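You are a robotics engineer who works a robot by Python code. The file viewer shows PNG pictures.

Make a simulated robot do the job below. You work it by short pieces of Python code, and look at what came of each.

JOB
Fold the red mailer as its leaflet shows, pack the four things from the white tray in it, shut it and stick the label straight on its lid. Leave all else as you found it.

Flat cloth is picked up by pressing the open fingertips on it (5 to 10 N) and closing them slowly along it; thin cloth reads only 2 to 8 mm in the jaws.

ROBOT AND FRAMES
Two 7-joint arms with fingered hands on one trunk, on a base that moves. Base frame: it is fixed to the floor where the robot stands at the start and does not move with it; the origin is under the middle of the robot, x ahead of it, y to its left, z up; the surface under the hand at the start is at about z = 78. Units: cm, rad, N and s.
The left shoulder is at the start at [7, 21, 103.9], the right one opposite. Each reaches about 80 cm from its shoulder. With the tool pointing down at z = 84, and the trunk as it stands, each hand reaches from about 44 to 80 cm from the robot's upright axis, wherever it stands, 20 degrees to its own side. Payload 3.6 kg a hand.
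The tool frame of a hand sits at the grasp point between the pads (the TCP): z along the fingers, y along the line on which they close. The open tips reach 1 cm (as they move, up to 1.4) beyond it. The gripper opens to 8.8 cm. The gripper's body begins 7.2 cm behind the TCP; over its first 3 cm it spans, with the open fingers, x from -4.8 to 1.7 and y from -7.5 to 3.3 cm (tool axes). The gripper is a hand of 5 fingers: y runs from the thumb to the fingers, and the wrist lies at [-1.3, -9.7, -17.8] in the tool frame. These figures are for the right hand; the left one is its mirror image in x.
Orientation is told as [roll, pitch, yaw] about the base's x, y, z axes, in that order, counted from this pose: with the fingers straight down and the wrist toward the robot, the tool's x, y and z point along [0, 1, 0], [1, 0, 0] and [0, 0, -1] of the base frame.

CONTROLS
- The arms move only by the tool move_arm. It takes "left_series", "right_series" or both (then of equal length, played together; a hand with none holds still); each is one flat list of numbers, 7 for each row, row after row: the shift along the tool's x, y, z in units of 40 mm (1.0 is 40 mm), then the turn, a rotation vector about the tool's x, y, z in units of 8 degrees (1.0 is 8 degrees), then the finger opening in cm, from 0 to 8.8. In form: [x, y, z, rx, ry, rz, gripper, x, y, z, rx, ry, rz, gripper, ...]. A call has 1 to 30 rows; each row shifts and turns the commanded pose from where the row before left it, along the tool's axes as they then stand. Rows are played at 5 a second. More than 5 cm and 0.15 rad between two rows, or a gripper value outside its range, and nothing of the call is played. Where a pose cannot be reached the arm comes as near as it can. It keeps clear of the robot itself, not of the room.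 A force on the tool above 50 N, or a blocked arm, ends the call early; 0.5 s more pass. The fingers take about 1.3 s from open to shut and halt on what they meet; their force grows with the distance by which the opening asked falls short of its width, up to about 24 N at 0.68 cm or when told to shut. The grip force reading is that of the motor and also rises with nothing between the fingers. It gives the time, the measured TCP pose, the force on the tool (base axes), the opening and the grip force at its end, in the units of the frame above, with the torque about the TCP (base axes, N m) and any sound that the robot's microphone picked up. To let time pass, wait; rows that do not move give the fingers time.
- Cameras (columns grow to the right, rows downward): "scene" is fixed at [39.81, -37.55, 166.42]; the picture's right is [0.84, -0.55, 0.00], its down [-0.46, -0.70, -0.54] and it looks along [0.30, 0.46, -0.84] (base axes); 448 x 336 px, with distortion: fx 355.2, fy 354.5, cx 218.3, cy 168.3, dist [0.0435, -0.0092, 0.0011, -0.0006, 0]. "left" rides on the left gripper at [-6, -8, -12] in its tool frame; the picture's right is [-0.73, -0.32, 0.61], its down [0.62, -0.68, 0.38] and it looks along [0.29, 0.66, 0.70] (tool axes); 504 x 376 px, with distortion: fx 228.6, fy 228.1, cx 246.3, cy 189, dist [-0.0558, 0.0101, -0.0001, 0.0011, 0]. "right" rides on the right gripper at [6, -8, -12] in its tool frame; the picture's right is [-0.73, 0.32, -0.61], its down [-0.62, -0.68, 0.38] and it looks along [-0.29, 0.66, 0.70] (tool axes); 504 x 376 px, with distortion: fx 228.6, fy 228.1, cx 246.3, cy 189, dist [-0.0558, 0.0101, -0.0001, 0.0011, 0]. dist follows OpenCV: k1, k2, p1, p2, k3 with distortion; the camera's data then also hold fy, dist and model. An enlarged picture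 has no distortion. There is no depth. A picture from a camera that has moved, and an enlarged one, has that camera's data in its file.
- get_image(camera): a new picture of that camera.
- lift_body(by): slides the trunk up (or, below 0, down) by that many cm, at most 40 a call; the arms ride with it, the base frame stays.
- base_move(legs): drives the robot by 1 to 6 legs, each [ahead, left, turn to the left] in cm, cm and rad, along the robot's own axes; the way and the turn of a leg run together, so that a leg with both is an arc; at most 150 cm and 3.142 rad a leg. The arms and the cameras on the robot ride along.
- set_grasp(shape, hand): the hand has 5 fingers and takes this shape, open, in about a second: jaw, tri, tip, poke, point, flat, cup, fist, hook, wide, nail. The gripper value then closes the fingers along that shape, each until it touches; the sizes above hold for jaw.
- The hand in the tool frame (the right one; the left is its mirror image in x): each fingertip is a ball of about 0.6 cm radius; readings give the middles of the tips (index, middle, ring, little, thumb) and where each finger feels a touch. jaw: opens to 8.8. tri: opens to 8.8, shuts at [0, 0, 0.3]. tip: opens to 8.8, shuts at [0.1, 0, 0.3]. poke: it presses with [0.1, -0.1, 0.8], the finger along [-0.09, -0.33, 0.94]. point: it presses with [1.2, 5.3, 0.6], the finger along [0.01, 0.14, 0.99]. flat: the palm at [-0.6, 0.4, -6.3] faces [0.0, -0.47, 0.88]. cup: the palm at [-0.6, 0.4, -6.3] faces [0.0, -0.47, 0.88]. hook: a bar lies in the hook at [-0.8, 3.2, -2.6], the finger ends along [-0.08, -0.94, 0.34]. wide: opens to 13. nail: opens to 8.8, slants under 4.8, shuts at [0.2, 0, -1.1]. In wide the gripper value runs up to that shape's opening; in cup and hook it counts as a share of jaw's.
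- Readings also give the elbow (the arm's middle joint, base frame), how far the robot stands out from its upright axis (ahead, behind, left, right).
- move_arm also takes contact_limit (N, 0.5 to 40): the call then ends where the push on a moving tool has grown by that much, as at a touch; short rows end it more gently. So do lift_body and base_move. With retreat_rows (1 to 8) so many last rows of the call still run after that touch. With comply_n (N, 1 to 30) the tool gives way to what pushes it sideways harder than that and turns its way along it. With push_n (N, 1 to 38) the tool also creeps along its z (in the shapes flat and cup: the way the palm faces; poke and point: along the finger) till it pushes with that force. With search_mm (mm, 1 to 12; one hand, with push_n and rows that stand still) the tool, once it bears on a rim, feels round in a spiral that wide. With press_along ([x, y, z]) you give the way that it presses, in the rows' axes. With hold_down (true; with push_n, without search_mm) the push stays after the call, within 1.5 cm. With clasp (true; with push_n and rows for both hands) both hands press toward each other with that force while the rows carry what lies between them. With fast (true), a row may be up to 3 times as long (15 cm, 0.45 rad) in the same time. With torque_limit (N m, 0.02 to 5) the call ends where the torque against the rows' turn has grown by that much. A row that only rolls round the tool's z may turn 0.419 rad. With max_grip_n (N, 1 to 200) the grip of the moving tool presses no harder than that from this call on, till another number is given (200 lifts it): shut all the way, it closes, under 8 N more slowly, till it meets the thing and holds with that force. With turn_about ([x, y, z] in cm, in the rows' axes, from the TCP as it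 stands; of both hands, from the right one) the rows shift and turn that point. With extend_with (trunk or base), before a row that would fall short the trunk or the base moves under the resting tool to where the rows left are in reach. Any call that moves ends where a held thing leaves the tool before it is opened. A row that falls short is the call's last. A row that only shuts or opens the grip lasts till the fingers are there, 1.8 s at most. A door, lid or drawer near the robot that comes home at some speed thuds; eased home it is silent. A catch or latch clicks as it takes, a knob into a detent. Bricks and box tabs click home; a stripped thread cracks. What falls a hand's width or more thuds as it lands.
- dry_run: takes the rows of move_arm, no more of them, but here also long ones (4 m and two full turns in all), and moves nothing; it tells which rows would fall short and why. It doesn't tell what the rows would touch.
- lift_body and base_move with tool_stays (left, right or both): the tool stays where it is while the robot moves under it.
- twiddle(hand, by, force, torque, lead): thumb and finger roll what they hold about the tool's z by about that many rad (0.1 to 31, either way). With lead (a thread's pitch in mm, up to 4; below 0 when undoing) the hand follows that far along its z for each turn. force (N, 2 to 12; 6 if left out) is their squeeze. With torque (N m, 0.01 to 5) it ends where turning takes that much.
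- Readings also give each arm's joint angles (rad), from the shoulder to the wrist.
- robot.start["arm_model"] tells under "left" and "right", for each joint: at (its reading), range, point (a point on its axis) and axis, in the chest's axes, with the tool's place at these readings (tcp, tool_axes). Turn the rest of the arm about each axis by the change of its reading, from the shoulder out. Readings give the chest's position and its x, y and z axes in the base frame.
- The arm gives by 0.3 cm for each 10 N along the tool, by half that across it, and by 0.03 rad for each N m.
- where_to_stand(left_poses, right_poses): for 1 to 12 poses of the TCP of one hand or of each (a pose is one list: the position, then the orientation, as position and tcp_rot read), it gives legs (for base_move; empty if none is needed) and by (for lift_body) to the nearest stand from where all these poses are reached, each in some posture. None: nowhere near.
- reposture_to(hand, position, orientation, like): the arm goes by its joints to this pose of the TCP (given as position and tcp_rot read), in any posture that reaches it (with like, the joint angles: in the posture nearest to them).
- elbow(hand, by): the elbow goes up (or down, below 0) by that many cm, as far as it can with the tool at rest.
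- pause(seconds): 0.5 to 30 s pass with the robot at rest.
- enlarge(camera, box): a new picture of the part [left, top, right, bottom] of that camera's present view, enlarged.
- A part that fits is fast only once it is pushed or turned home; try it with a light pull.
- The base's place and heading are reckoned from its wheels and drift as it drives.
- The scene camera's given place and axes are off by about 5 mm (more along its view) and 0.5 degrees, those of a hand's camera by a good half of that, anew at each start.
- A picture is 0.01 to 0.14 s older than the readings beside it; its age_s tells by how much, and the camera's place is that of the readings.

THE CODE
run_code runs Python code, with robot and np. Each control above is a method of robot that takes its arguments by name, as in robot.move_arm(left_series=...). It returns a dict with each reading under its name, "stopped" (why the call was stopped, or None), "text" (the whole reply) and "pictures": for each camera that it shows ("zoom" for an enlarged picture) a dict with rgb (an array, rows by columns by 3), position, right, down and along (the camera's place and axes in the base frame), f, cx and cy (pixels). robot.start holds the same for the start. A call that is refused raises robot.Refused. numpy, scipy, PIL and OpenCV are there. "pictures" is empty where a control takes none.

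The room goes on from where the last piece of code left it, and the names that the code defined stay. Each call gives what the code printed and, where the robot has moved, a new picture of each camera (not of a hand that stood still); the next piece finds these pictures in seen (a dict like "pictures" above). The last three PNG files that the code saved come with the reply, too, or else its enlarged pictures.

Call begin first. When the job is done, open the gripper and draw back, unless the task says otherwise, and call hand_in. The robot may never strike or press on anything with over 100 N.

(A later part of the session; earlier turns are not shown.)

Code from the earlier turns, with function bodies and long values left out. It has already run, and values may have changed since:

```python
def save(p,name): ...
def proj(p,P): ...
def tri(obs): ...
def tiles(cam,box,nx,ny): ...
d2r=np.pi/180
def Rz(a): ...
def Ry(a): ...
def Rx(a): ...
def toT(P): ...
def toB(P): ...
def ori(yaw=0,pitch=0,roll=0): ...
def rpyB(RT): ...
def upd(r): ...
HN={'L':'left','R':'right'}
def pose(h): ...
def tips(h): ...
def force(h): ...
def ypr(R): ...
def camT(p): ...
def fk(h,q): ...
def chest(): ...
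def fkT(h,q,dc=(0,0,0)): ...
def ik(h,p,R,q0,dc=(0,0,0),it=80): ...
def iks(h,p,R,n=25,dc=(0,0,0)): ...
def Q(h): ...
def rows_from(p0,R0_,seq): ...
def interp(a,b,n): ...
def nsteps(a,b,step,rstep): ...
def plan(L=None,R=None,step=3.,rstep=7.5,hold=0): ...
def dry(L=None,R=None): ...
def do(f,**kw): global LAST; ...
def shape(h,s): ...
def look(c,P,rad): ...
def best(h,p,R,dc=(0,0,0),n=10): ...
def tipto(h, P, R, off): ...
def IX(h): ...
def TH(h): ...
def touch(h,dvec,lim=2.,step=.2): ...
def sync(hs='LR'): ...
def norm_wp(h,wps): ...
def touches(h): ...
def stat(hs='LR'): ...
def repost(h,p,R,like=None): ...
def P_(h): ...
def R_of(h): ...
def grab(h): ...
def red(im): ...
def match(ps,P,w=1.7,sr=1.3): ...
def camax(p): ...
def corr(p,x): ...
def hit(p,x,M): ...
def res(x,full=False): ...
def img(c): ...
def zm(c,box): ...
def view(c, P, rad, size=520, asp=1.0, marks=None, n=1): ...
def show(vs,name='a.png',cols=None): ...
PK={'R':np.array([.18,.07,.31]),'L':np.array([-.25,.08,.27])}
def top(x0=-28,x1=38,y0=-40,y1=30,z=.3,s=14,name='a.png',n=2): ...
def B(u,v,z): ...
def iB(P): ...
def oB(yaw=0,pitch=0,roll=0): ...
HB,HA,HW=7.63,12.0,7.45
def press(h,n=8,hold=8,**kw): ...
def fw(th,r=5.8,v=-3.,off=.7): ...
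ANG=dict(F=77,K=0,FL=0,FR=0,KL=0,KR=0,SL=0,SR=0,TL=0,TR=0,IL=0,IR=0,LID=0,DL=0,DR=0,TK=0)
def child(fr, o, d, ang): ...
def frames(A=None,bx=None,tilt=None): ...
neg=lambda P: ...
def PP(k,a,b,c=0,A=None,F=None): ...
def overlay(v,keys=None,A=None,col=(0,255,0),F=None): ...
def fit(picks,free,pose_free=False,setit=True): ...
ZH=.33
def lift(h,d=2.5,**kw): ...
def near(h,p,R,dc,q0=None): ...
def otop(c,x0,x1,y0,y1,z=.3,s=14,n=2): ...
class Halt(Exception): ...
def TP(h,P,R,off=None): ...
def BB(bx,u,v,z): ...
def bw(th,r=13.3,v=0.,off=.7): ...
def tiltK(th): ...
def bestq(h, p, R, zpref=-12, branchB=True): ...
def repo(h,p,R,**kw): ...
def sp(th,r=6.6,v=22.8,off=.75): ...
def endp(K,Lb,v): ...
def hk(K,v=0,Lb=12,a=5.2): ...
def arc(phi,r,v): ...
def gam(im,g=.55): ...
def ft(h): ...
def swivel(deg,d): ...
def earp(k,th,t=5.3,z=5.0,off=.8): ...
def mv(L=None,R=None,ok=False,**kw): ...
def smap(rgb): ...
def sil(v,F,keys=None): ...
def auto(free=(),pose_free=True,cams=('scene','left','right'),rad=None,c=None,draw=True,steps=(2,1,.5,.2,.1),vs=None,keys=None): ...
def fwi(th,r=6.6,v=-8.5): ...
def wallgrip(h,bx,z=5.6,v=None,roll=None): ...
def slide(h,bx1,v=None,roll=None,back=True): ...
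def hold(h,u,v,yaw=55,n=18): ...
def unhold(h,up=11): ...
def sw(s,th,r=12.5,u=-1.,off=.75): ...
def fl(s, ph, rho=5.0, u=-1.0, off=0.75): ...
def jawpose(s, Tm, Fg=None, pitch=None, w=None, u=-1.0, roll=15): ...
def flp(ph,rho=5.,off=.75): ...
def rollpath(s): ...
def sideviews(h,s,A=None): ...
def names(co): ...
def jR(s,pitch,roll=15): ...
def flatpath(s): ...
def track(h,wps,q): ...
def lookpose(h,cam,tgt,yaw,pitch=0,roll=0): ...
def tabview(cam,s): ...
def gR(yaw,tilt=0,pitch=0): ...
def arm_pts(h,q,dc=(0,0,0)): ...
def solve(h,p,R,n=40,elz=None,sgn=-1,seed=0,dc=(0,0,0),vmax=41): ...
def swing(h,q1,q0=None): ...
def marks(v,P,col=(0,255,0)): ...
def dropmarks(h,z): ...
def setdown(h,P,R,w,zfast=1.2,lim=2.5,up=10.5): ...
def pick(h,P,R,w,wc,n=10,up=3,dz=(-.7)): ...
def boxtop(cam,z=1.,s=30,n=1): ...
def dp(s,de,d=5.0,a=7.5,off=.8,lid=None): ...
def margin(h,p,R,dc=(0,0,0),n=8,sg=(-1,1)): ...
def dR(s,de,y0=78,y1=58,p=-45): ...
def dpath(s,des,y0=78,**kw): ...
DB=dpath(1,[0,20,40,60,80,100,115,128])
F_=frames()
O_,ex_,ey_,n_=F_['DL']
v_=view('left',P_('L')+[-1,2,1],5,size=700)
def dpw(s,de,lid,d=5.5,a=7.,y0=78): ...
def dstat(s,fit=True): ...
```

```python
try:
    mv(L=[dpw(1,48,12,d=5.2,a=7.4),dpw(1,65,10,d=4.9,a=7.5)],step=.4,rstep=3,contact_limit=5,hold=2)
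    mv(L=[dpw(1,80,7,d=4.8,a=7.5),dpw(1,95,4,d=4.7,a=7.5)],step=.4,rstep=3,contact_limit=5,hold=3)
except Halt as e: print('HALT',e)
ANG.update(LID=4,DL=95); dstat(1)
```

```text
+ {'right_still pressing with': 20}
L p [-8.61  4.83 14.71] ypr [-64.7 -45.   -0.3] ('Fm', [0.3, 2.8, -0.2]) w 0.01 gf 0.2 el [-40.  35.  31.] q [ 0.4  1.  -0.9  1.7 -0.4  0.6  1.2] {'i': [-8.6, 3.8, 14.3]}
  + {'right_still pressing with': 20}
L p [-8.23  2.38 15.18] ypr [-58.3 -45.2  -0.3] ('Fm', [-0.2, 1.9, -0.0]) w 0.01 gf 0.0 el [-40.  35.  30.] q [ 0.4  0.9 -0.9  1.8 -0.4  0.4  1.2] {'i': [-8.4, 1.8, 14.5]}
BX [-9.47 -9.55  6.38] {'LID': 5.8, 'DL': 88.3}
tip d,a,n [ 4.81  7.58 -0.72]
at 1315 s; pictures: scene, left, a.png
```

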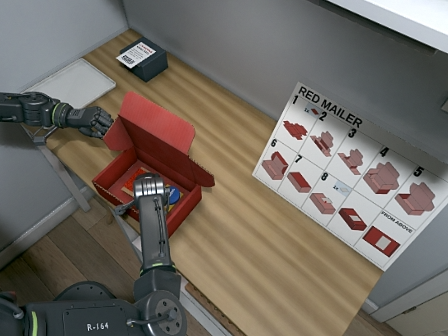

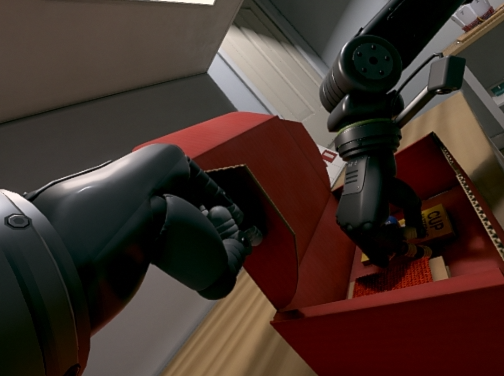

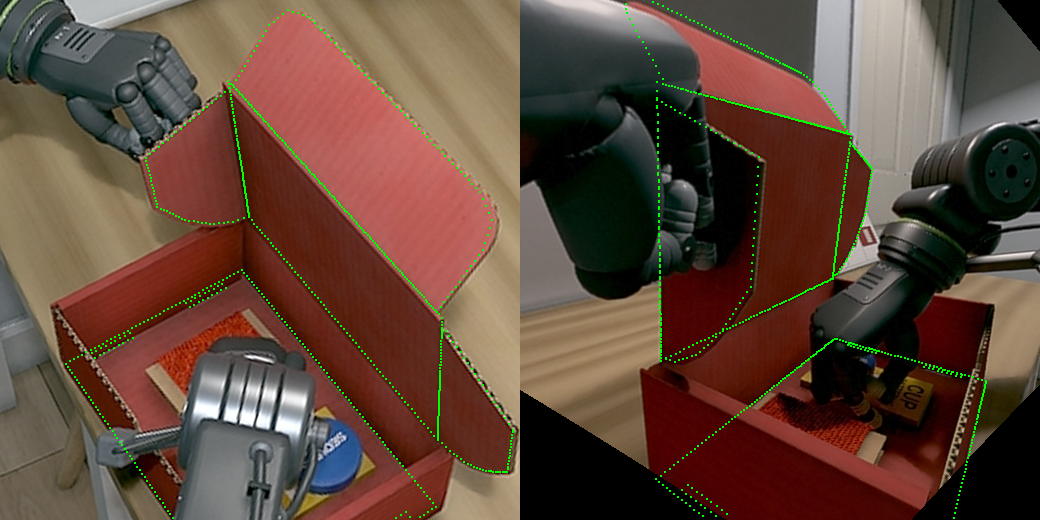

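```python
try:
    mv(L=[dpw(1,110,3,d=4.7,a=7.5),dpw(1,126,0,d=4.7,a=7.5)],step=.4,rstep=3,contact_limit=5,hold=4)
    ANG.update(LID=1,DL=120); dstat(1)
    mv(L=[dpw(1,100,3,d=4.7,a=7.5),TP('L',B(2,16,15.5),dR(1,80),PK['L'])],step=.8,rstep=4,contact_limit=5,hold=3)
except Halt as e: print('HALT',e)
ANG.update(LID=4,DL=82)
vs_=auto(('LID','DL'),c=B(4,4,13),rad=17,keys=['base','LID','DL','DR','TK'],cams=('scene','left'))
```

```text
+ {'right_still pressing with': 20}
L p [-7.14 -0.14 15.52] ypr [-52.4 -45.   -0.2] ('Fm', [-1.3, 2.5, -0.2]) w 0.01 gf 0.0 el [-40.  34.  29.] q [ 0.4  0.9 -0.9  1.8 -0.4  0.2  1.2] {'m': [-5.8, -0.1, 19.2]}
BX [-9.47 -9.55  6.38] {'LID': 0.0, 'DL': 127.1}
tip d,a,n [ 4.68  7.76 -0.67]
  + {'right_still pressing with': 20}
L p [-9.24  6.7  15.62] ypr [-61.4 -45.4  -0.2] ('Fm', [-0.2, 0.1, -0.1]) w 0.01 gf 0.0 el [-42.  37.  32.] q [ 0.3  1.  -0.9  1.7 -0.3  0.5  1.2] 
BX [-9.45 -9.72  6.94] {'LID': 3.3, 'DL': 88.3}
at 1323 s; pictures: scene, left, a.png
```

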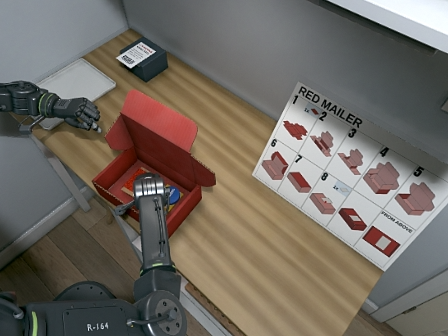

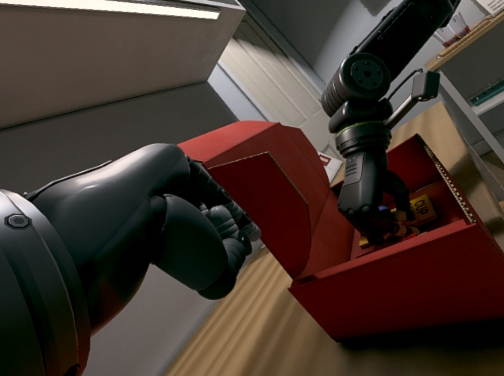

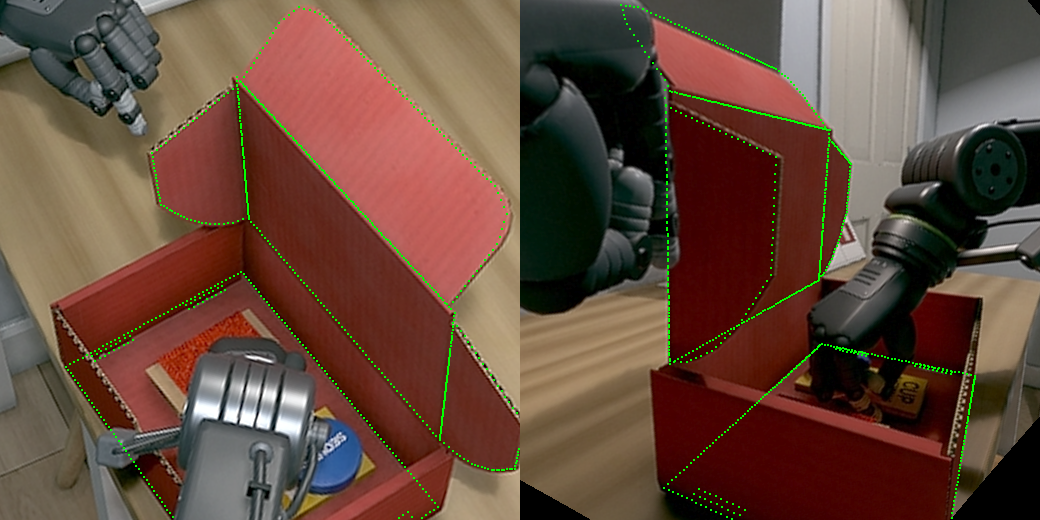

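```python
mv(L=TP('L',B(-5,19,17),oB(-55,-25),PK['L']),step=2,rstep=6,contact_limit=5,quiet=True)
unhold('R',13)
mv(R=(np.array([-15,-26,19.]),oB(55,-15)),step=2.5,rstep=6,contact_limit=5)
stat('L')
Rh_=oB(-42)
Wh_=[TP('L',B(-4,6,14),Rh_,PK['L']),TP('L',B(-1.5,0,11),Rh_,PK['L']),TP('L',B(-1.5,0,1.5),Rh_,PK['L'])]
dry(L=Wh_)
w0_=TP('R',B(-2,-25,20),oB(60,-40),PK['R'])
m_=margin('R',*w0_,sg=(1,)); print(m_); swing('R',m_[1])
```

```text
+ {'right_still pressing with': 20}
  off R [-0.1  -0.12 -1.07] 0.2
R p [-14.87 -26.09  19.15] ypr [ 62.1 -14.9   0.3] ('F', [0.1, -0.4, -0.6]) w 0.01 gf 0.1 el [-42. -59.  37.] q [ 0.4  1.2 -0.8  2.2  1.4 -0.6 -0.4] 
L p [-16.68   8.63  17.26] ypr [-48.  -25.2   0.1] ('F', [-0.5, 0.7, -0.1]) w 0.01 gf 0.0 el [-43.  41.  44.] q [ 1.   1.4 -1.7  2.3 -0.3 -0.1  1.4] 
every row is in reach
left fingertips at the last pose, as now bent (base frame): [[48.2, 13.2, 79.6], [48.2, 14.2, 83.7], [48.4, 15.6, 84.5], [48.6, 16.6, 85.0], [47.8, 13.1, 83.3]]
(0.61, array([ 0.6,  1.3, -1. ,  1.6, -0.3,  0.8,  1.3]), array([-41., -59.,  39.]))
[-15. -26.  19.] [-42. -59.  37.]
[ -8. -29.  20.] [-42. -59.  38.]
[ -4. -32.  22.] [-41. -59.  38.]
[ -1. -34.  24.] [-41. -59.  39.]
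[ -2. -35.  25.] [-41. -59.  39.]
[ -4. -36.  24.] [-41. -60.  39.]
[ -8. -38.  20.] [-41. -60.  40.]
at 1338 s; pictures: scene, right, left
```

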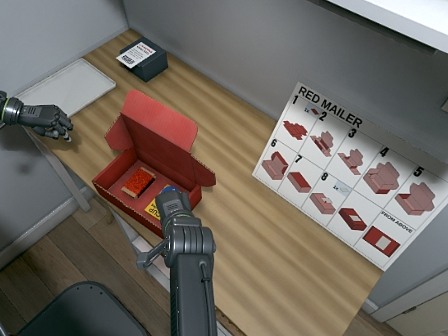

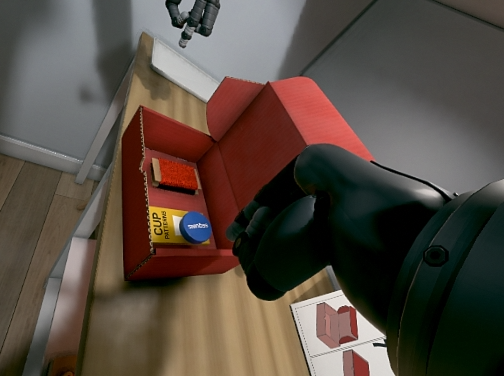

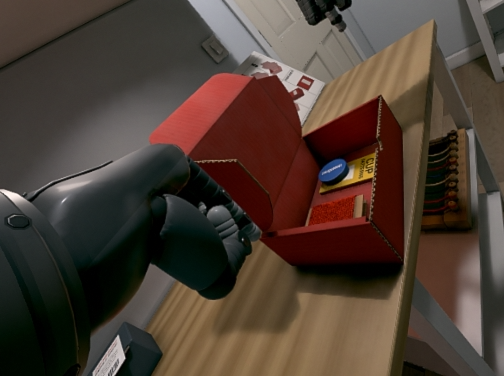

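```python
mv(R=(np.array([-18,-37,20.]),None),quiet=True)
repost('R',*w0_,m_[1])
Wh_=[TP('L',B(-8,15,15),oB(-48,-15),PK['L']),TP('L',B(-7,4,13),Rh_,PK['L']),TP('L',B(-1.5,0,10.5),Rh_,PK['L'])]
mv(L=Wh_,step=2,rstep=6,contact_limit=4,quiet=True)
mv(L=TP('L',B(-1.5,0,1.6),Rh_,PK['L']),step=1.5,contact_limit=4,hold=1,quiet=True)
press('L',20,hold=10,hold_down=True)
DA=[TP('R',B(10,-22,15),dR(-1,0,70),PK['R']),TP('R',B(9.6,-16.6,14.8),dR(-1,0,70),PK['R'])]
dry(R=DA+[dpw(-1,de,l,y0=70) for de,l in((10,10),(25,16),(42,13),(65,10),(95,4),(122,0))])
```

```text
R p [ -8.42 -35.18  20.12] ypr [ 66.7 -39.9   0.4] ('F', [0.4, 0.1, 0.0]) w 0.01 gf 0.1 el [-41. -59.  39.] q [ 0.6  1.3 -1.   1.6 -0.2  0.8  1.3] 
  + {'left_still pressing with': 20}
L p [-10.66  -9.76   1.07] ypr [-35.   -0.3  -0.2] ('Fm', [3.2, 0.9, 16.4]) w 0.01 gf 0.0 el [-24.  22.  33.] q [ 1.1  0.4 -1.9  1.7  0.3 -0.8  1.2] {'i': [-10.8, -10.2, 0.2]}
right hand would fall short: row 1, 2 (row 1: joint 6 at its end (1 is at the shoulder); short by 1.8 cm and 0.035 rad; another posture of the arm reaches the last pose; with extend_with the robot looks for a place from which the rows are in reach)
right fingertips at the last pose, as now bent (base frame): [[55.3, 6.7, 92.9], [55.7, 3.4, 95.5], [56.9, 2.5, 95.8], [57.8, 1.8, 96.0], [54.5, 3.9, 95.1]]
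at 1360 s; pictures: scene, right, left
```

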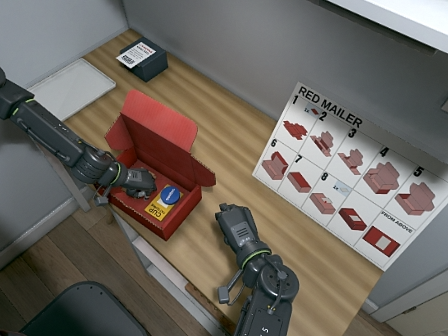

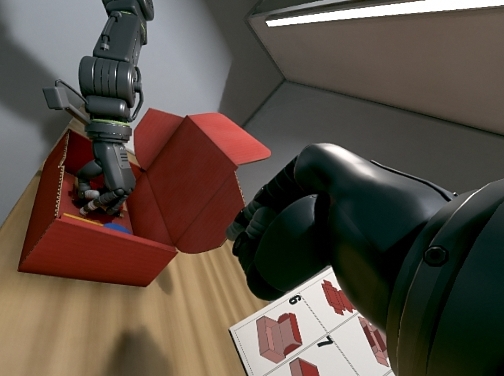

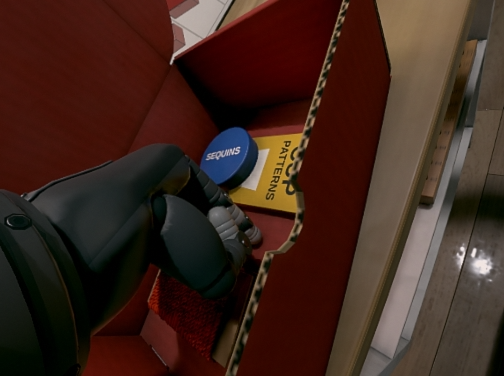

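```python
def dR(s,de,y0=78,y1=56,p=-42): return oB(-s*np.interp(de,[0,25,50,130],[y0,y0+4,y0+4,y1]),p)@Ry(s*np.interp(de,[0,50],[-6,0]))
for y0_ in(66,63,60):
    DA=[TP('R',B(9.8,-20.5,14.8),dR(-1,0,y0_),PK['R']),TP('R',B(9.6,-16.6,14.6),dR(-1,0,y0_),PK['R'])]
    DB=[dpw(-1,de,l,y0=y0_) for de,l in((10,10),(25,16),(42,13),(65,10),(95,4),(122,0))]
    if 'every row' in dry(R=DA+DB): break
else: raise Halt('reach')
print(y0_)
mv(R=[TP('R',B(4,-24,17),dR(-1,0,y0_),PK['R']),DA[0]],step=1.5,rstep=6,contact_limit=4,quiet=True)
mv(R=DA[1],step=.6,contact_limit=2.5,hold=2)
print(np.round([iB(t_) for t_ in tips('R')],1))
show([overlay(x_,['LID','DR','base']) for x_ in(view('scene',B(6,-13,14),11),view('right',B(7,-12,14),10))],'a.png',2)
```

```text
every row is in reach
right fingertips at the last pose, as now bent (base frame): [[55.2, 6.7, 92.9], [55.6, 3.5, 95.7], [56.8, 2.6, 96.0], [57.7, 1.9, 96.2], [54.5, 4.1, 95.3]]
66
  + {'left_still pressing with': 20}
  + {'left_still pressing with': 20}
R p [  2.16 -25.27  14.71] ypr [ 73.  -41.9   6. ] ('Fm', [-0.2, 0.0, -0.3]) w 0.01 gf 0.0 el [-27. -47.  32.] q [ 0.9  0.6 -1.1  0.9 -0.5  1.1  1.4] 
[[  9.5 -16.6  14.7]
 [  9.6 -19.8  17.3]
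 [ 10.7 -21.   17.5]
 [ 11.4 -21.8  17.7]
 [  8.5 -19.1  17. ]]
at 1370 s; pictures: scene, right, left, a.png
```

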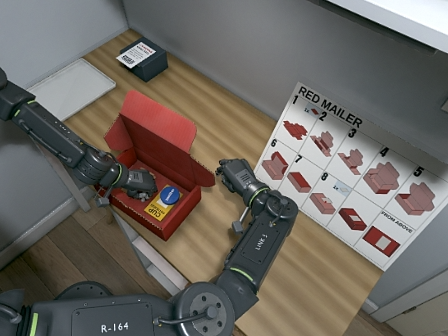

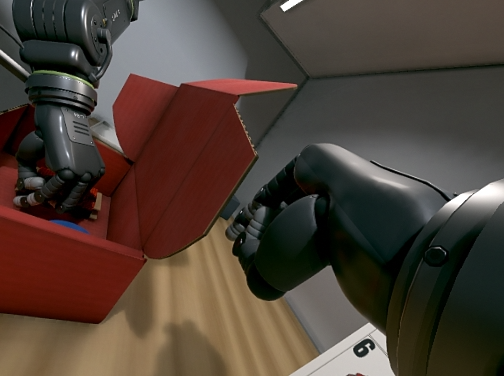

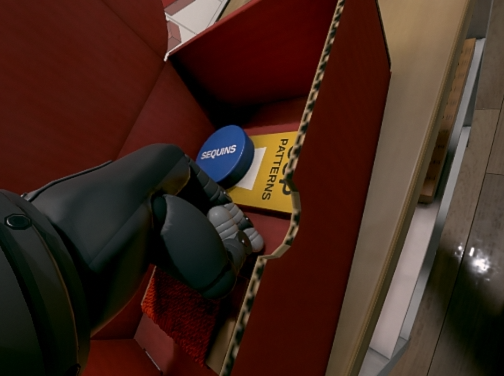

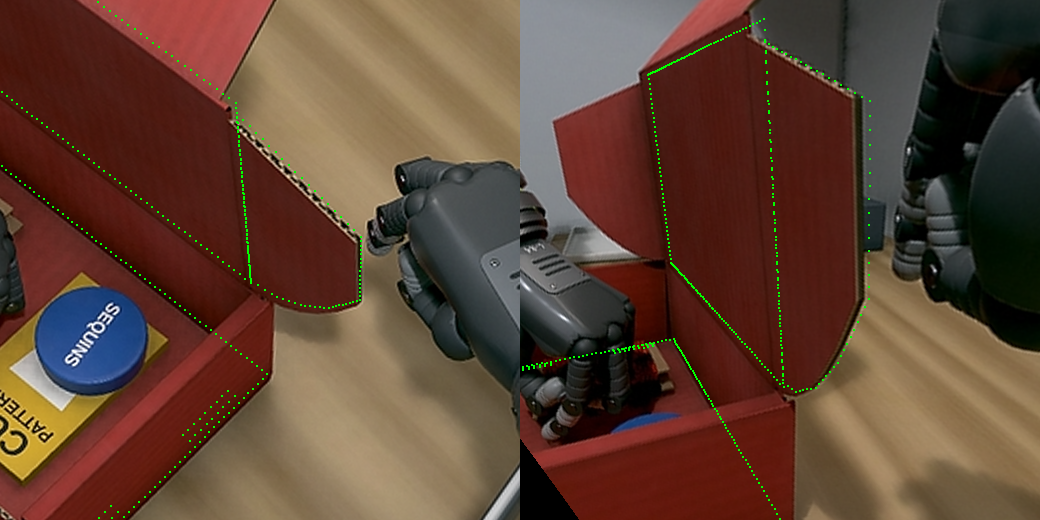

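```python
auto(('LID','DR'),c=B(4,-2,12),rad=17,draw=False,cams=('scene','right'))
try:
    mv(R=[dpw(-1,0,4,d=5.4,y0=66),dpw(-1,10,10,d=5.4,y0=66),dpw(-1,24,14,d=5.4,y0=66)],step=.4,rstep=3,contact_limit=5,hold=2)
    mv(R=[dpw(-1,43,14,d=5.3,y0=66)],step=.4,rstep=3,contact_limit=5,hold=3)
except Halt as e: print('HALT',e)
ANG.update(LID=14,DR=40); dstat(-1)
```

```text
BX [-9.67 -9.91  8.03] {'LID': 3.2, 'DR': 6.3}
  + {'left_still pressing with': 20}
R p [ -2.84 -25.47  14.39] ypr [ 77.8 -41.8   3.2] ('Fm', [2.1, 1.5, 0.8]) w 0.01 gf 0.0 el [-31. -51.  32.] q [ 0.8  0.8 -1.1  1.2 -0.5  1.   1.3] {'i': [-3.5, -25.3, 14.0]}
  + {'left_still pressing with': 20}
R p [ -4.42 -24.95  14.15] ypr [ 78.  -42.1   1.3] ('Fm', [2.3, -1.8, 0.2]) w 0.01 gf 0.1 el [-33. -52.  32.] q [ 0.7  0.8 -1.1  1.3 -0.5  1.   1.3] {'i': [-4.9, -24.4, 13.8]}
BX [-9.67 -9.91  8.03] {'LID': 16.1, 'DR': 43.4}
tip d,a,n [ 5.31  7.27 -1.04]
at 1375 s; pictures: scene, right, a.png
```

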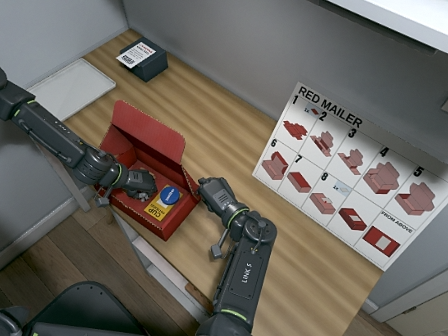

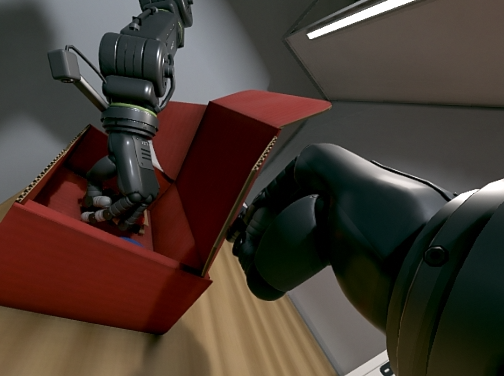

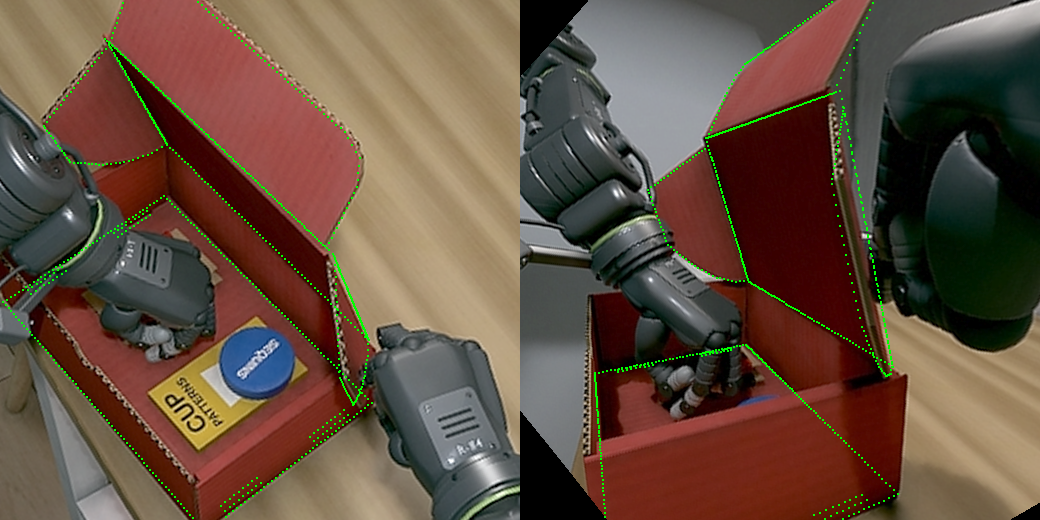

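```python
try:
    mv(R=[dpw(-1,52,14,d=5.1,a=7.3,y0=66),dpw(-1,66,12,d=4.9,a=7.5,y0=66),dpw(-1,80,9,d=4.8,a=7.5,y0=66),dpw(-1,95,6,d=4.7,a=7.5,y0=66)],step=.4,rstep=3,contact_limit=5,hold=2)
    mv(R=[dpw(-1,108,4,d=4.7,a=7.5,y0=66),dpw(-1,119,2,d=4.7,a=7.5,y0=66)],step=.4,rstep=3,contact_limit=5,hold=4)
    ANG.update(LID=2,DR=120); dstat(-1)
    mv(R=[dpw(-1,100,4,d=4.7,a=7.5,y0=66),TP('R',B(2,-16,15.5),dR(-1,80,66),PK['R'])],step=.8,rstep=4,contact_limit=5,hold=3)
except Halt as e: print('HALT',e)
ANG.update(LID=4,DR=82)
vs_=auto(('LID','DR','DL'),c=B(4,-4,13),rad=17,keys=['base','LID','DL','DR','TK'],cams=('scene','right'))
```

```text
+ {'left_still pressing with': 20}
R p [ -6.07 -21.05  14.98] ypr [ 69.8 -42.    0.1] ('Fm', [0.7, -2.9, -0.1]) w 0.01 gf 0.1 el [-35. -53.  32.] q [ 0.6  0.9 -1.1  1.6 -0.4  0.6  1.3] {'i': [-6.4, -20.4, 14.3], 'm': [-5.2, -20.3, 18.7]}
  + {'left_still pressing with': 20}
R p [ -5.38 -19.16  15.47] ypr [ 65.6 -42.6   0.3] ('Fm', [0.4, -3.5, -0.3]) w 0.01 gf 0.2 el [-35. -53.  31.] q [ 0.6  0.9 -1.1  1.6 -0.5  0.4  1.3] {'m': [-4.0, -18.7, 19.2]}
BX [-9.67 -9.91  8.03] {'LID': 0.9, 'DR': 118.3}
tip d,a,n [ 4.76  7.57 -0.77]
  + {'left_still pressing with': 20}
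R p [ -5.44 -25.74  15.71] ypr [ 72.6 -42.1  -0.2] ('Fm', [-0.1, 0.1, -0.1]) w 0.01 gf 0.0 el [-35. -55.  33.] q [ 0.6  1.  -1.1  1.5 -0.4  0.8  1.3] 
BX [-9.75 -9.87  7.33] {'LID': 2.8, 'DR': 82.3, 'DL': 86.5}
at 1385 s; pictures: scene, right, a.png
```

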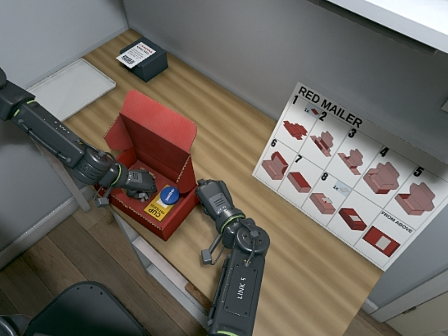

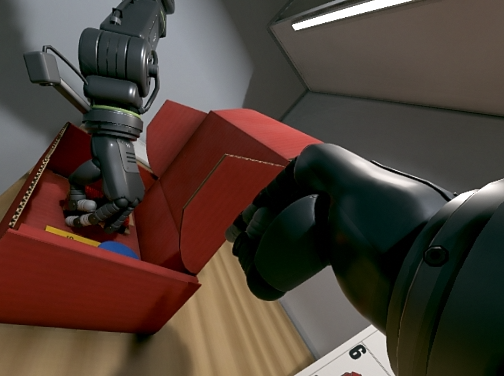

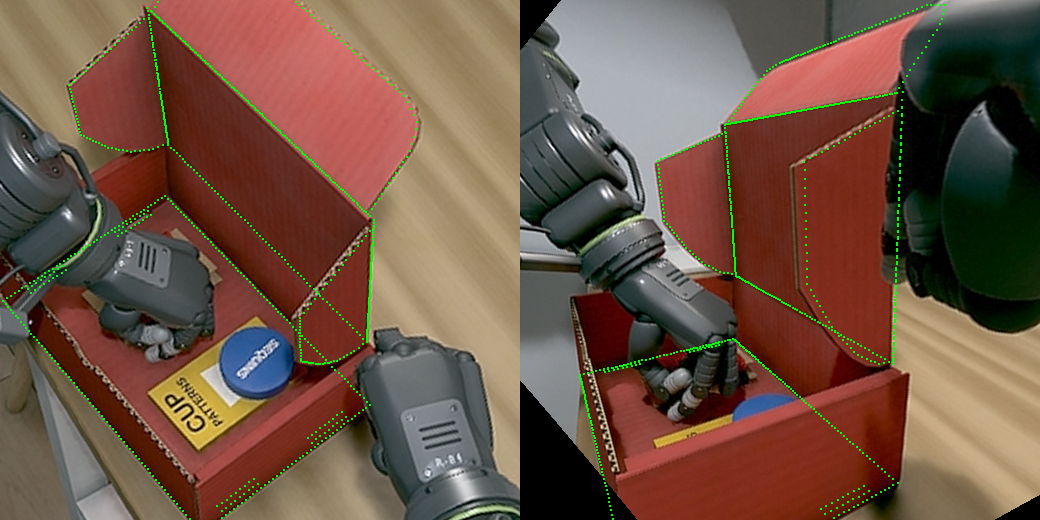

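```python
mv(R=TP('R',B(-3,-22,22),oB(60,-25),PK['R']),step=2,rstep=6,contact_limit=5,quiet=True)
unhold('L',10.5)
mv(L=[TP('L',B(-7,4,13),Rh_,PK['L']),TP('L',B(-7,16,13),oB(-62,-30),PK['L'])],step=2,rstep=6,contact_limit=4)
vs_=auto(('LID','DR','DL','TK'),c=B(2,0,12),rad=19,keys=['base','LID','DL','DR','TK','SL','SR','F'])
Rs_=oB(-80,-42)
dry(L=[TP('L',B(-2,14,11),Rs_,PK['L']),TP('L',B(-.5,11.8,8.3),Rs_,PK['L'])])
```

```text
+ {'left_still pressing with': 20}
  off L [-0.13  0.17 -0.88] 0.2
L p [-18.82   5.46  13.09] ypr [-55.  -30.    0.1] ('F', [1.0, -0.8, -0.2]) w 0.01 gf 0.0 el [-45.  40.  37.] q [ 0.2  1.3 -1.   2.2 -0.7  0.   1.5] 
BX [-9.61 -9.87  7.21] {'LID': 3.6, 'DR': 68.7, 'DL': 86.4, 'TK': -44.6}
every row is in reach
left fingertips at the last pose, as now bent (base frame): [[44.6, 24.4, 86.3], [43.8, 27.3, 89.2], [44.5, 28.7, 89.6], [45.2, 29.6, 89.9], [42.9, 26.5, 88.9]]
at 1401 s; pictures: scene, right, left, a.png
```

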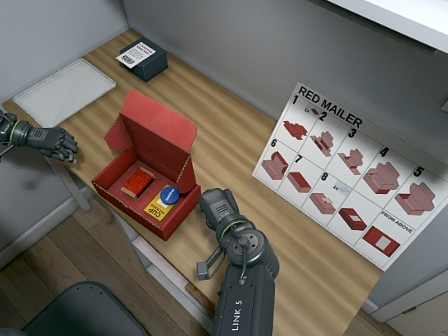

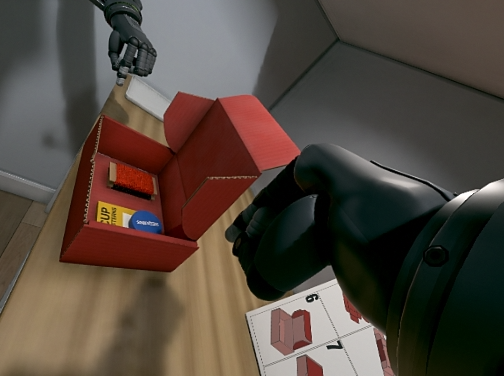

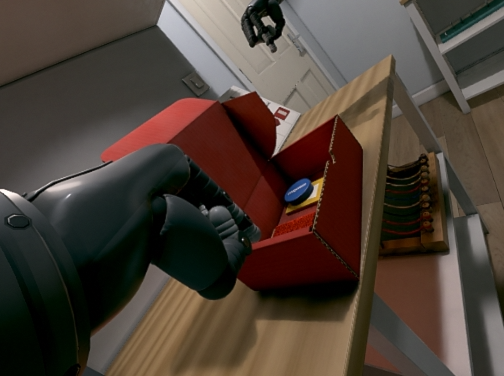

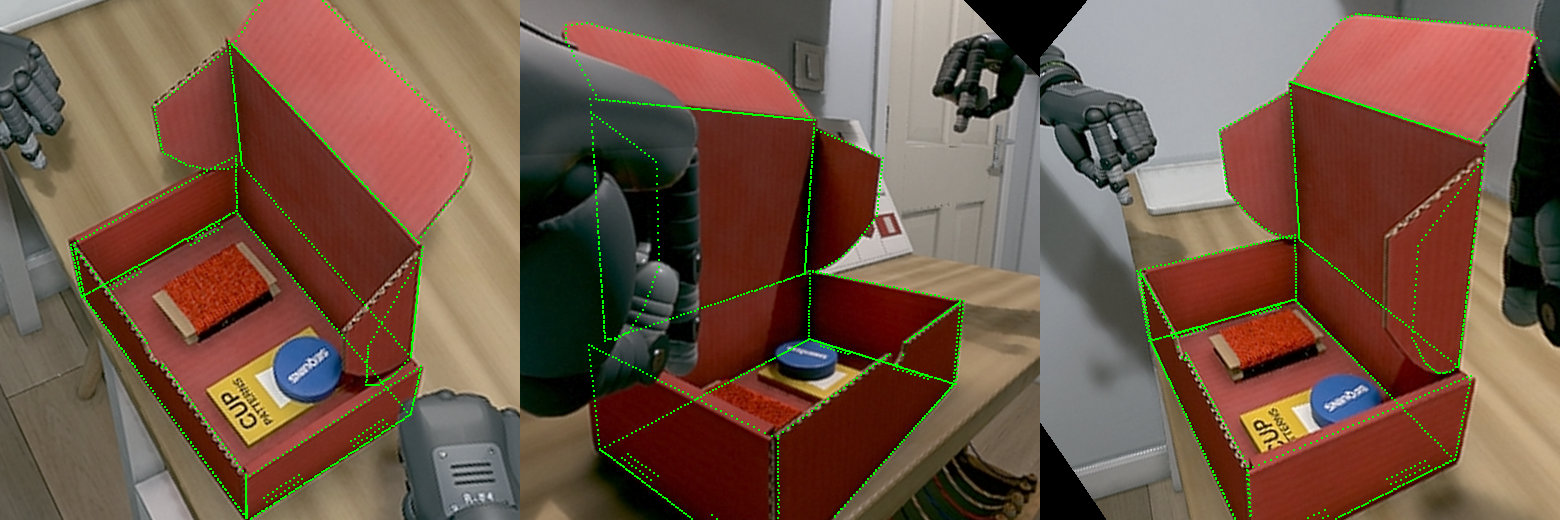

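```python
for de_ in(78,82,86,90):
    print(de_,np.round(proj(vs_[2],PP('DR',6.55,11.85,A={'DR':de_}))),np.round(proj(vs_[0],PP('DR',6.55,11.85,A={'DR':de_}))))
ANG['DR']=85
mv(L=[TP('L',B(-2,14,11.5),Rs_,PK['L']),TP('L',B(-.5,11.8,9.8),Rs_,PK['L'])],step=1.2,rstep=5,contact_limit=3,hold=2)
print(np.round(iB(tips('L')[0]),2))
tp_=tips('L')[0].copy(); tp_[2]=7.95
show([marks(overlay(x_,['TL']),tp_,(255,255,0)) for x_ in(view('scene',B(-.5,11.7,8),4),view('left',B(-.5,11.7,8),4),view('right',B(-.5,11.7,8),4))],'a.png',3)
```

```text
78 [359. 238.] [354. 337.]
82 [352. 235.] [349. 333.]
86 [345. 232.] [344. 328.]
90 [339. 229.] [339. 323.]
L p [-11.47   2.11  10.07] ypr [-73.1 -42.2   0.2] ('Fm', [0.1, -0.2, 0.4]) w 0.01 gf 0.1 el [-41.  33.  27.] q [ 0.3  0.8 -0.8  1.6 -0.7  0.7  1.3] 
[-0.53 12.03  9.83]
Traceback (most recent call last):
  File "code185", line 7, in <module>
    show([marks(overlay(x_,['TL']),tp_,(255,255,0)) for x_ in(view('scene',B(-.5,11.7,8),4),view('left',B(-.5,11.7,8),4),view('right',B(-.5,11.7,8),4))],'a.png',3)
          ~~~~~^^^^^^^^^^^^^^^^^^^^^^^^^^^^^^^^^^^^
  File "code149", line 3, in marks
    im=np.ascontiguousarray(v['rgb'])
                            ~^^^^^^^
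IndexError: only integers, slices (`:`), ellipsis (`...`), numpy.newaxis (`None`) and integer or boolean arrays are valid indices
at 1405 s; pictures: scene, left, 1514_zoom.png, 1516_zoom.png, 1518_zoom.png
```

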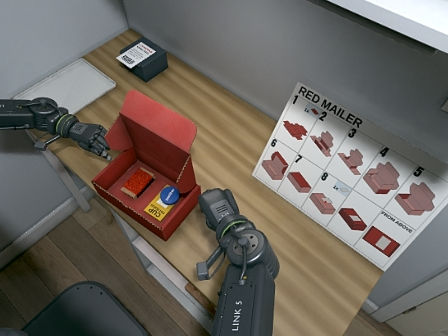

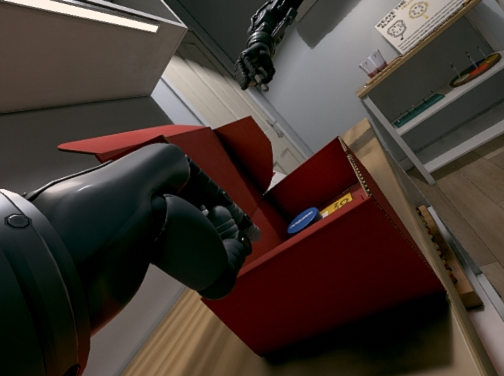

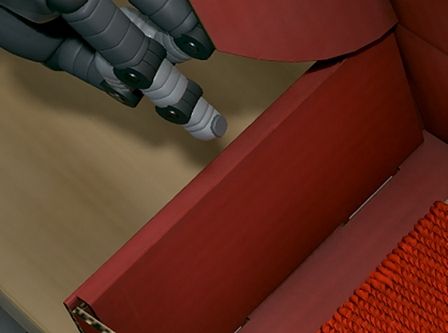

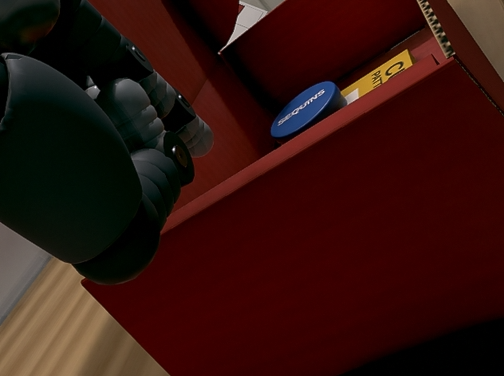

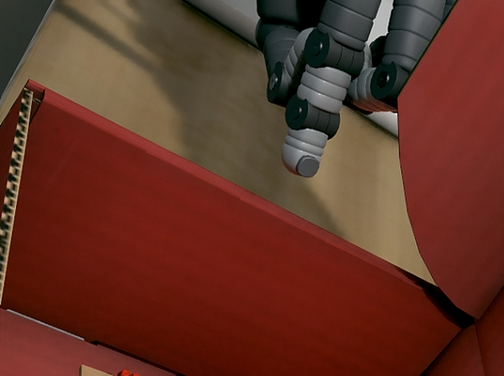

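```python
mv(L=TP('L',B(-.5,11.55,9.2),Rs_,PK['L']),step=.4,contact_limit=3,hold=2)
print(np.round(iB(tips('L')[0]),2))
tp_=tips('L')[0].copy(); tp_[2]=7.95
show([marks(x_,[tp_,tips('L')[0]],(255,255,0)) for x_ in(view('scene',B(-.5,11.7,8),3),view('left',B(-.5,11.7,8),3),view('right',B(-.5,11.7,8),3))],'a.png',3)
```

```text
L p [-11.33   1.85   9.3 ] ypr [-73.  -42.1   0.2] ('Fm', [-0.2, 0.1, -0.0]) w 0.01 gf 0.1 el [-40.  32.  27.] q [ 0.3  0.8 -0.8  1.6 -0.7  0.7  1.3] 
[-0.43 11.75  9.06]
at 1407 s; pictures: scene, left, a.png
```

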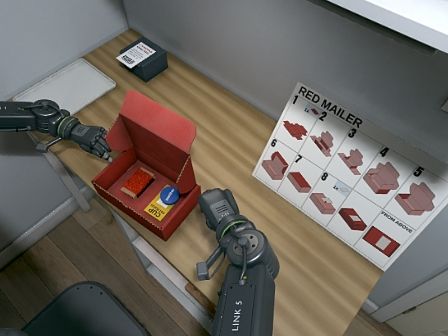

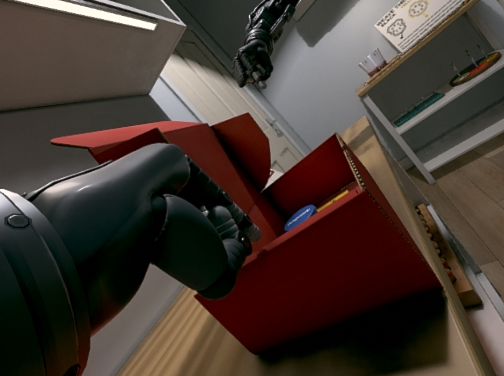

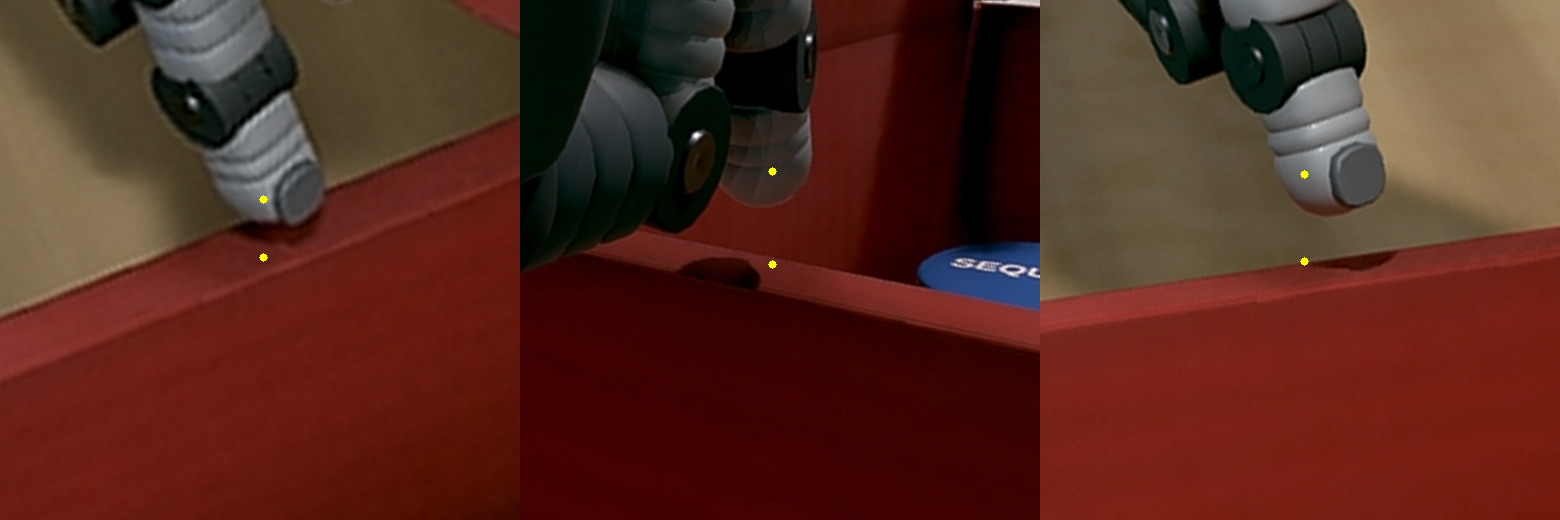

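```python
press('L',16,hold=12,hold_down=True)
print(np.round(iB(tips('L')[0]),2))
HZ=ZH+HW
def arcp(ang,rad=19.4,v=0.):  # ang: degrees from upright toward the front
    a=ang*d2r; return B(HB-rad*np.sin(a),v,HZ+rad*np.cos(a))
def lR(ang): return oB(np.interp(ang,[-15,30,85],[62,62,45]),np.interp(ang,[-15,40,85],[-8,-12,-25]))
LA=[TP('R',B(6,-16,31),lR(-15),PK['R']),TP('R',B(13.6,-3,31.5),lR(-15),PK['R']),TP('R',arcp(-17,v=-3),lR(-15),PK['R'])]
LB=[TP('R',arcp(a_,v=np.interp(a_,[-10,60],[-3,0])),lR(a_),PK['R']) for a_ in(-10,0,10,20,30,40,50,60,70,80,86)]
print(np.round(iB(PP('TK',6.85,0)),2),np.round(iB(arcp(-17)),2))
dry(R=LA+LB); stat('R')
```

```text
+ {'left_still pressing with': 16}
L p [-11.28   1.9    8.19] ypr [-73.3 -42.5   0.5] ('Fm', [-1.6, 1.9, 11.9]) w 0.01 gf 0.1 el [-40.  32.  27.] q [ 0.3  0.8 -0.8  1.5 -0.7  0.8  1.3] {'i': [-11.2, 1.5, 7.9]}
[-0.23 11.4   8.13]
[11.27  0.   27.76] [13.3   0.   26.33]
every row is in reach
right fingertips at the last pose, as now bent (base frame): [[38.7, 8.9, 87.3], [38.7, 6.7, 90.9], [39.8, 5.6, 91.4], [40.6, 4.9, 91.8], [37.7, 7.4, 90.4]]
R p [ -9.81 -32.39  22.41] ypr [ 67.5 -25.2  -0. ] ('Fm', [0.0, -0.1, 0.1]) w 0.01 gf 0.0 el [-40. -60.  42.] q [ 0.9  1.3 -1.2  1.9 -0.7  0.6  1.8]
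at 1410 s; pictures: scene, left
```

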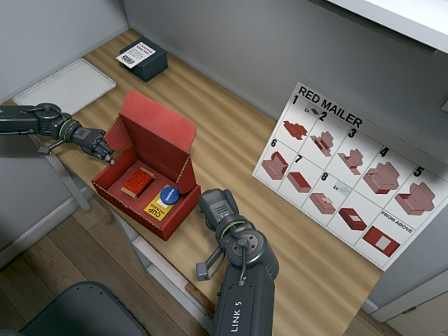

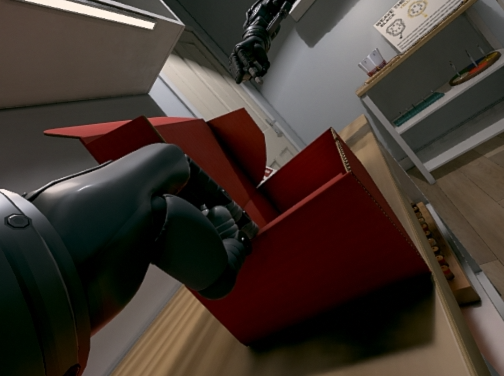

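```python
do(robot.pause,seconds=1); stat('L'); print(np.round(iB(tips('L')[0]),2))
show([marks(x_,[tips('L')[0]],(255,255,0)) for x_ in(view('scene',B(-.5,11.7,8),3),view('left',B(-.5,11.7,8),3),view('right',B(-.5,11.7,8),3))],'a.png',3)
```

```text
L p [-11.33   1.77   8.07] ypr [-73.3 -42.5   0.5] ('Fm', [-1.1, 0.9, 17.1]) w 0.01 gf 0.0 el [-40.  32.  27.] q [ 0.3  0.8 -0.8  1.5 -0.7  0.8  1.3] {'i': [-11.5, 1.3, 7.7]}
[-0.33 11.36  8.02]
at 1411 s; pictures: scene, a.png
```

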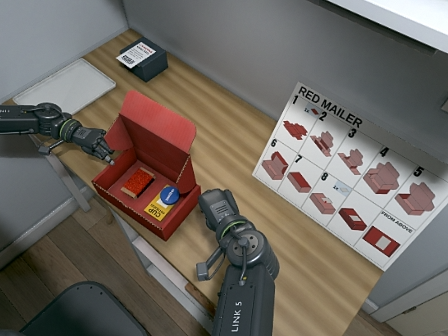

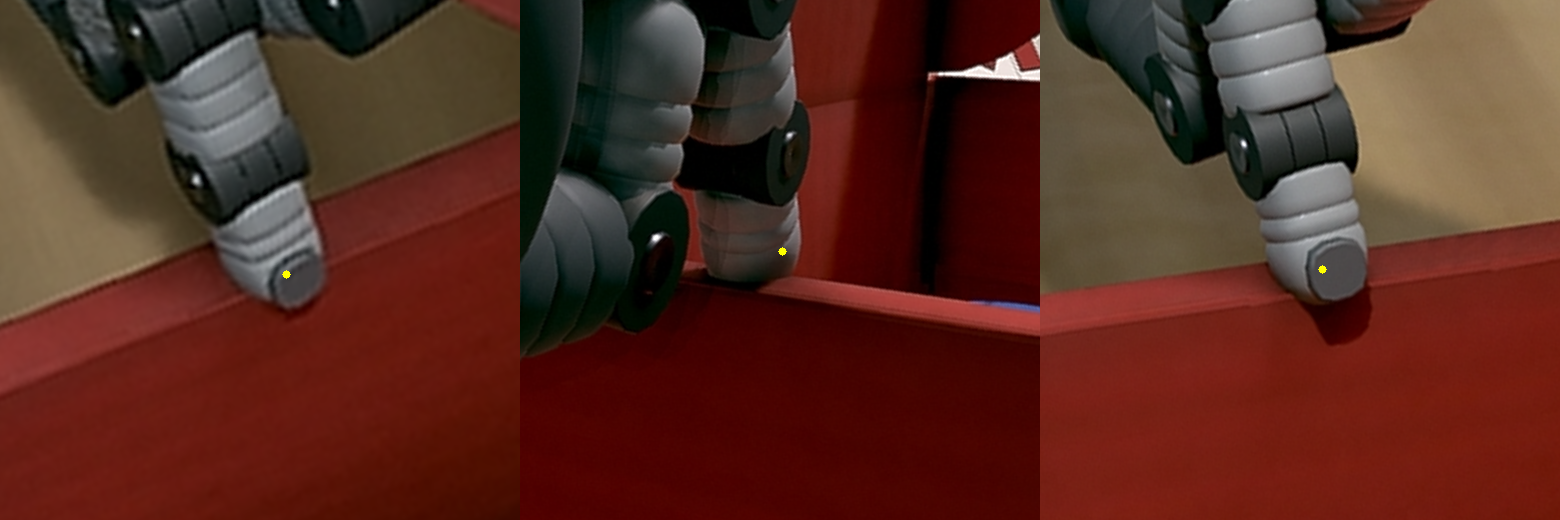

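```python
sync('L'); mv(L=(P_('L')+[0,0,1.8],None),step=.6,hold=2,quiet=True); sync('L')
auto((),c=B(0,0,6),rad=17,draw=False)
mv(L=[TP('L',B(-.5,13,9.6),Rs_,PK['L']),TP('L',B(-.5,12.1,9.),Rs_,PK['L'])],step=.4,contact_limit=3,hold=2,quiet=True)
print(np.round(iB(tips('L')[0]),2))
press('L',15,hold=14,hold_down=True)
print(np.round(iB(tips('L')[0]),2))
show([marks(x_,[tips('L')[0]],(255,255,0)) for x_ in(view('scene',B(-.5,11.7,8),3),view('left',B(-.5,11.7,8),3),view('right',B(-.5,11.7,8),3))],'a.png',3)
```

```text
off L [ 0.02 -0.04 -0.65] 0.5
BX [-9.64 -9.84  6.79] {}
[-0.59 12.23  9.08]
  + {'left_still pressing with': 15}
L p [-11.49   2.51   8.17] ypr [-72.6 -42.5  -0.1] ('Fm', [-1.7, 2.9, 11.8]) w 0.01 gf 0.0 el [-41.  32.  27.] q [ 0.3  0.8 -0.8  1.5 -0.6  0.8  1.3] {'i': [-11.5, 1.7, 7.8]}
[-0.43 12.06  8.2 ]
at 1418 s; pictures: scene, left, a.png
```

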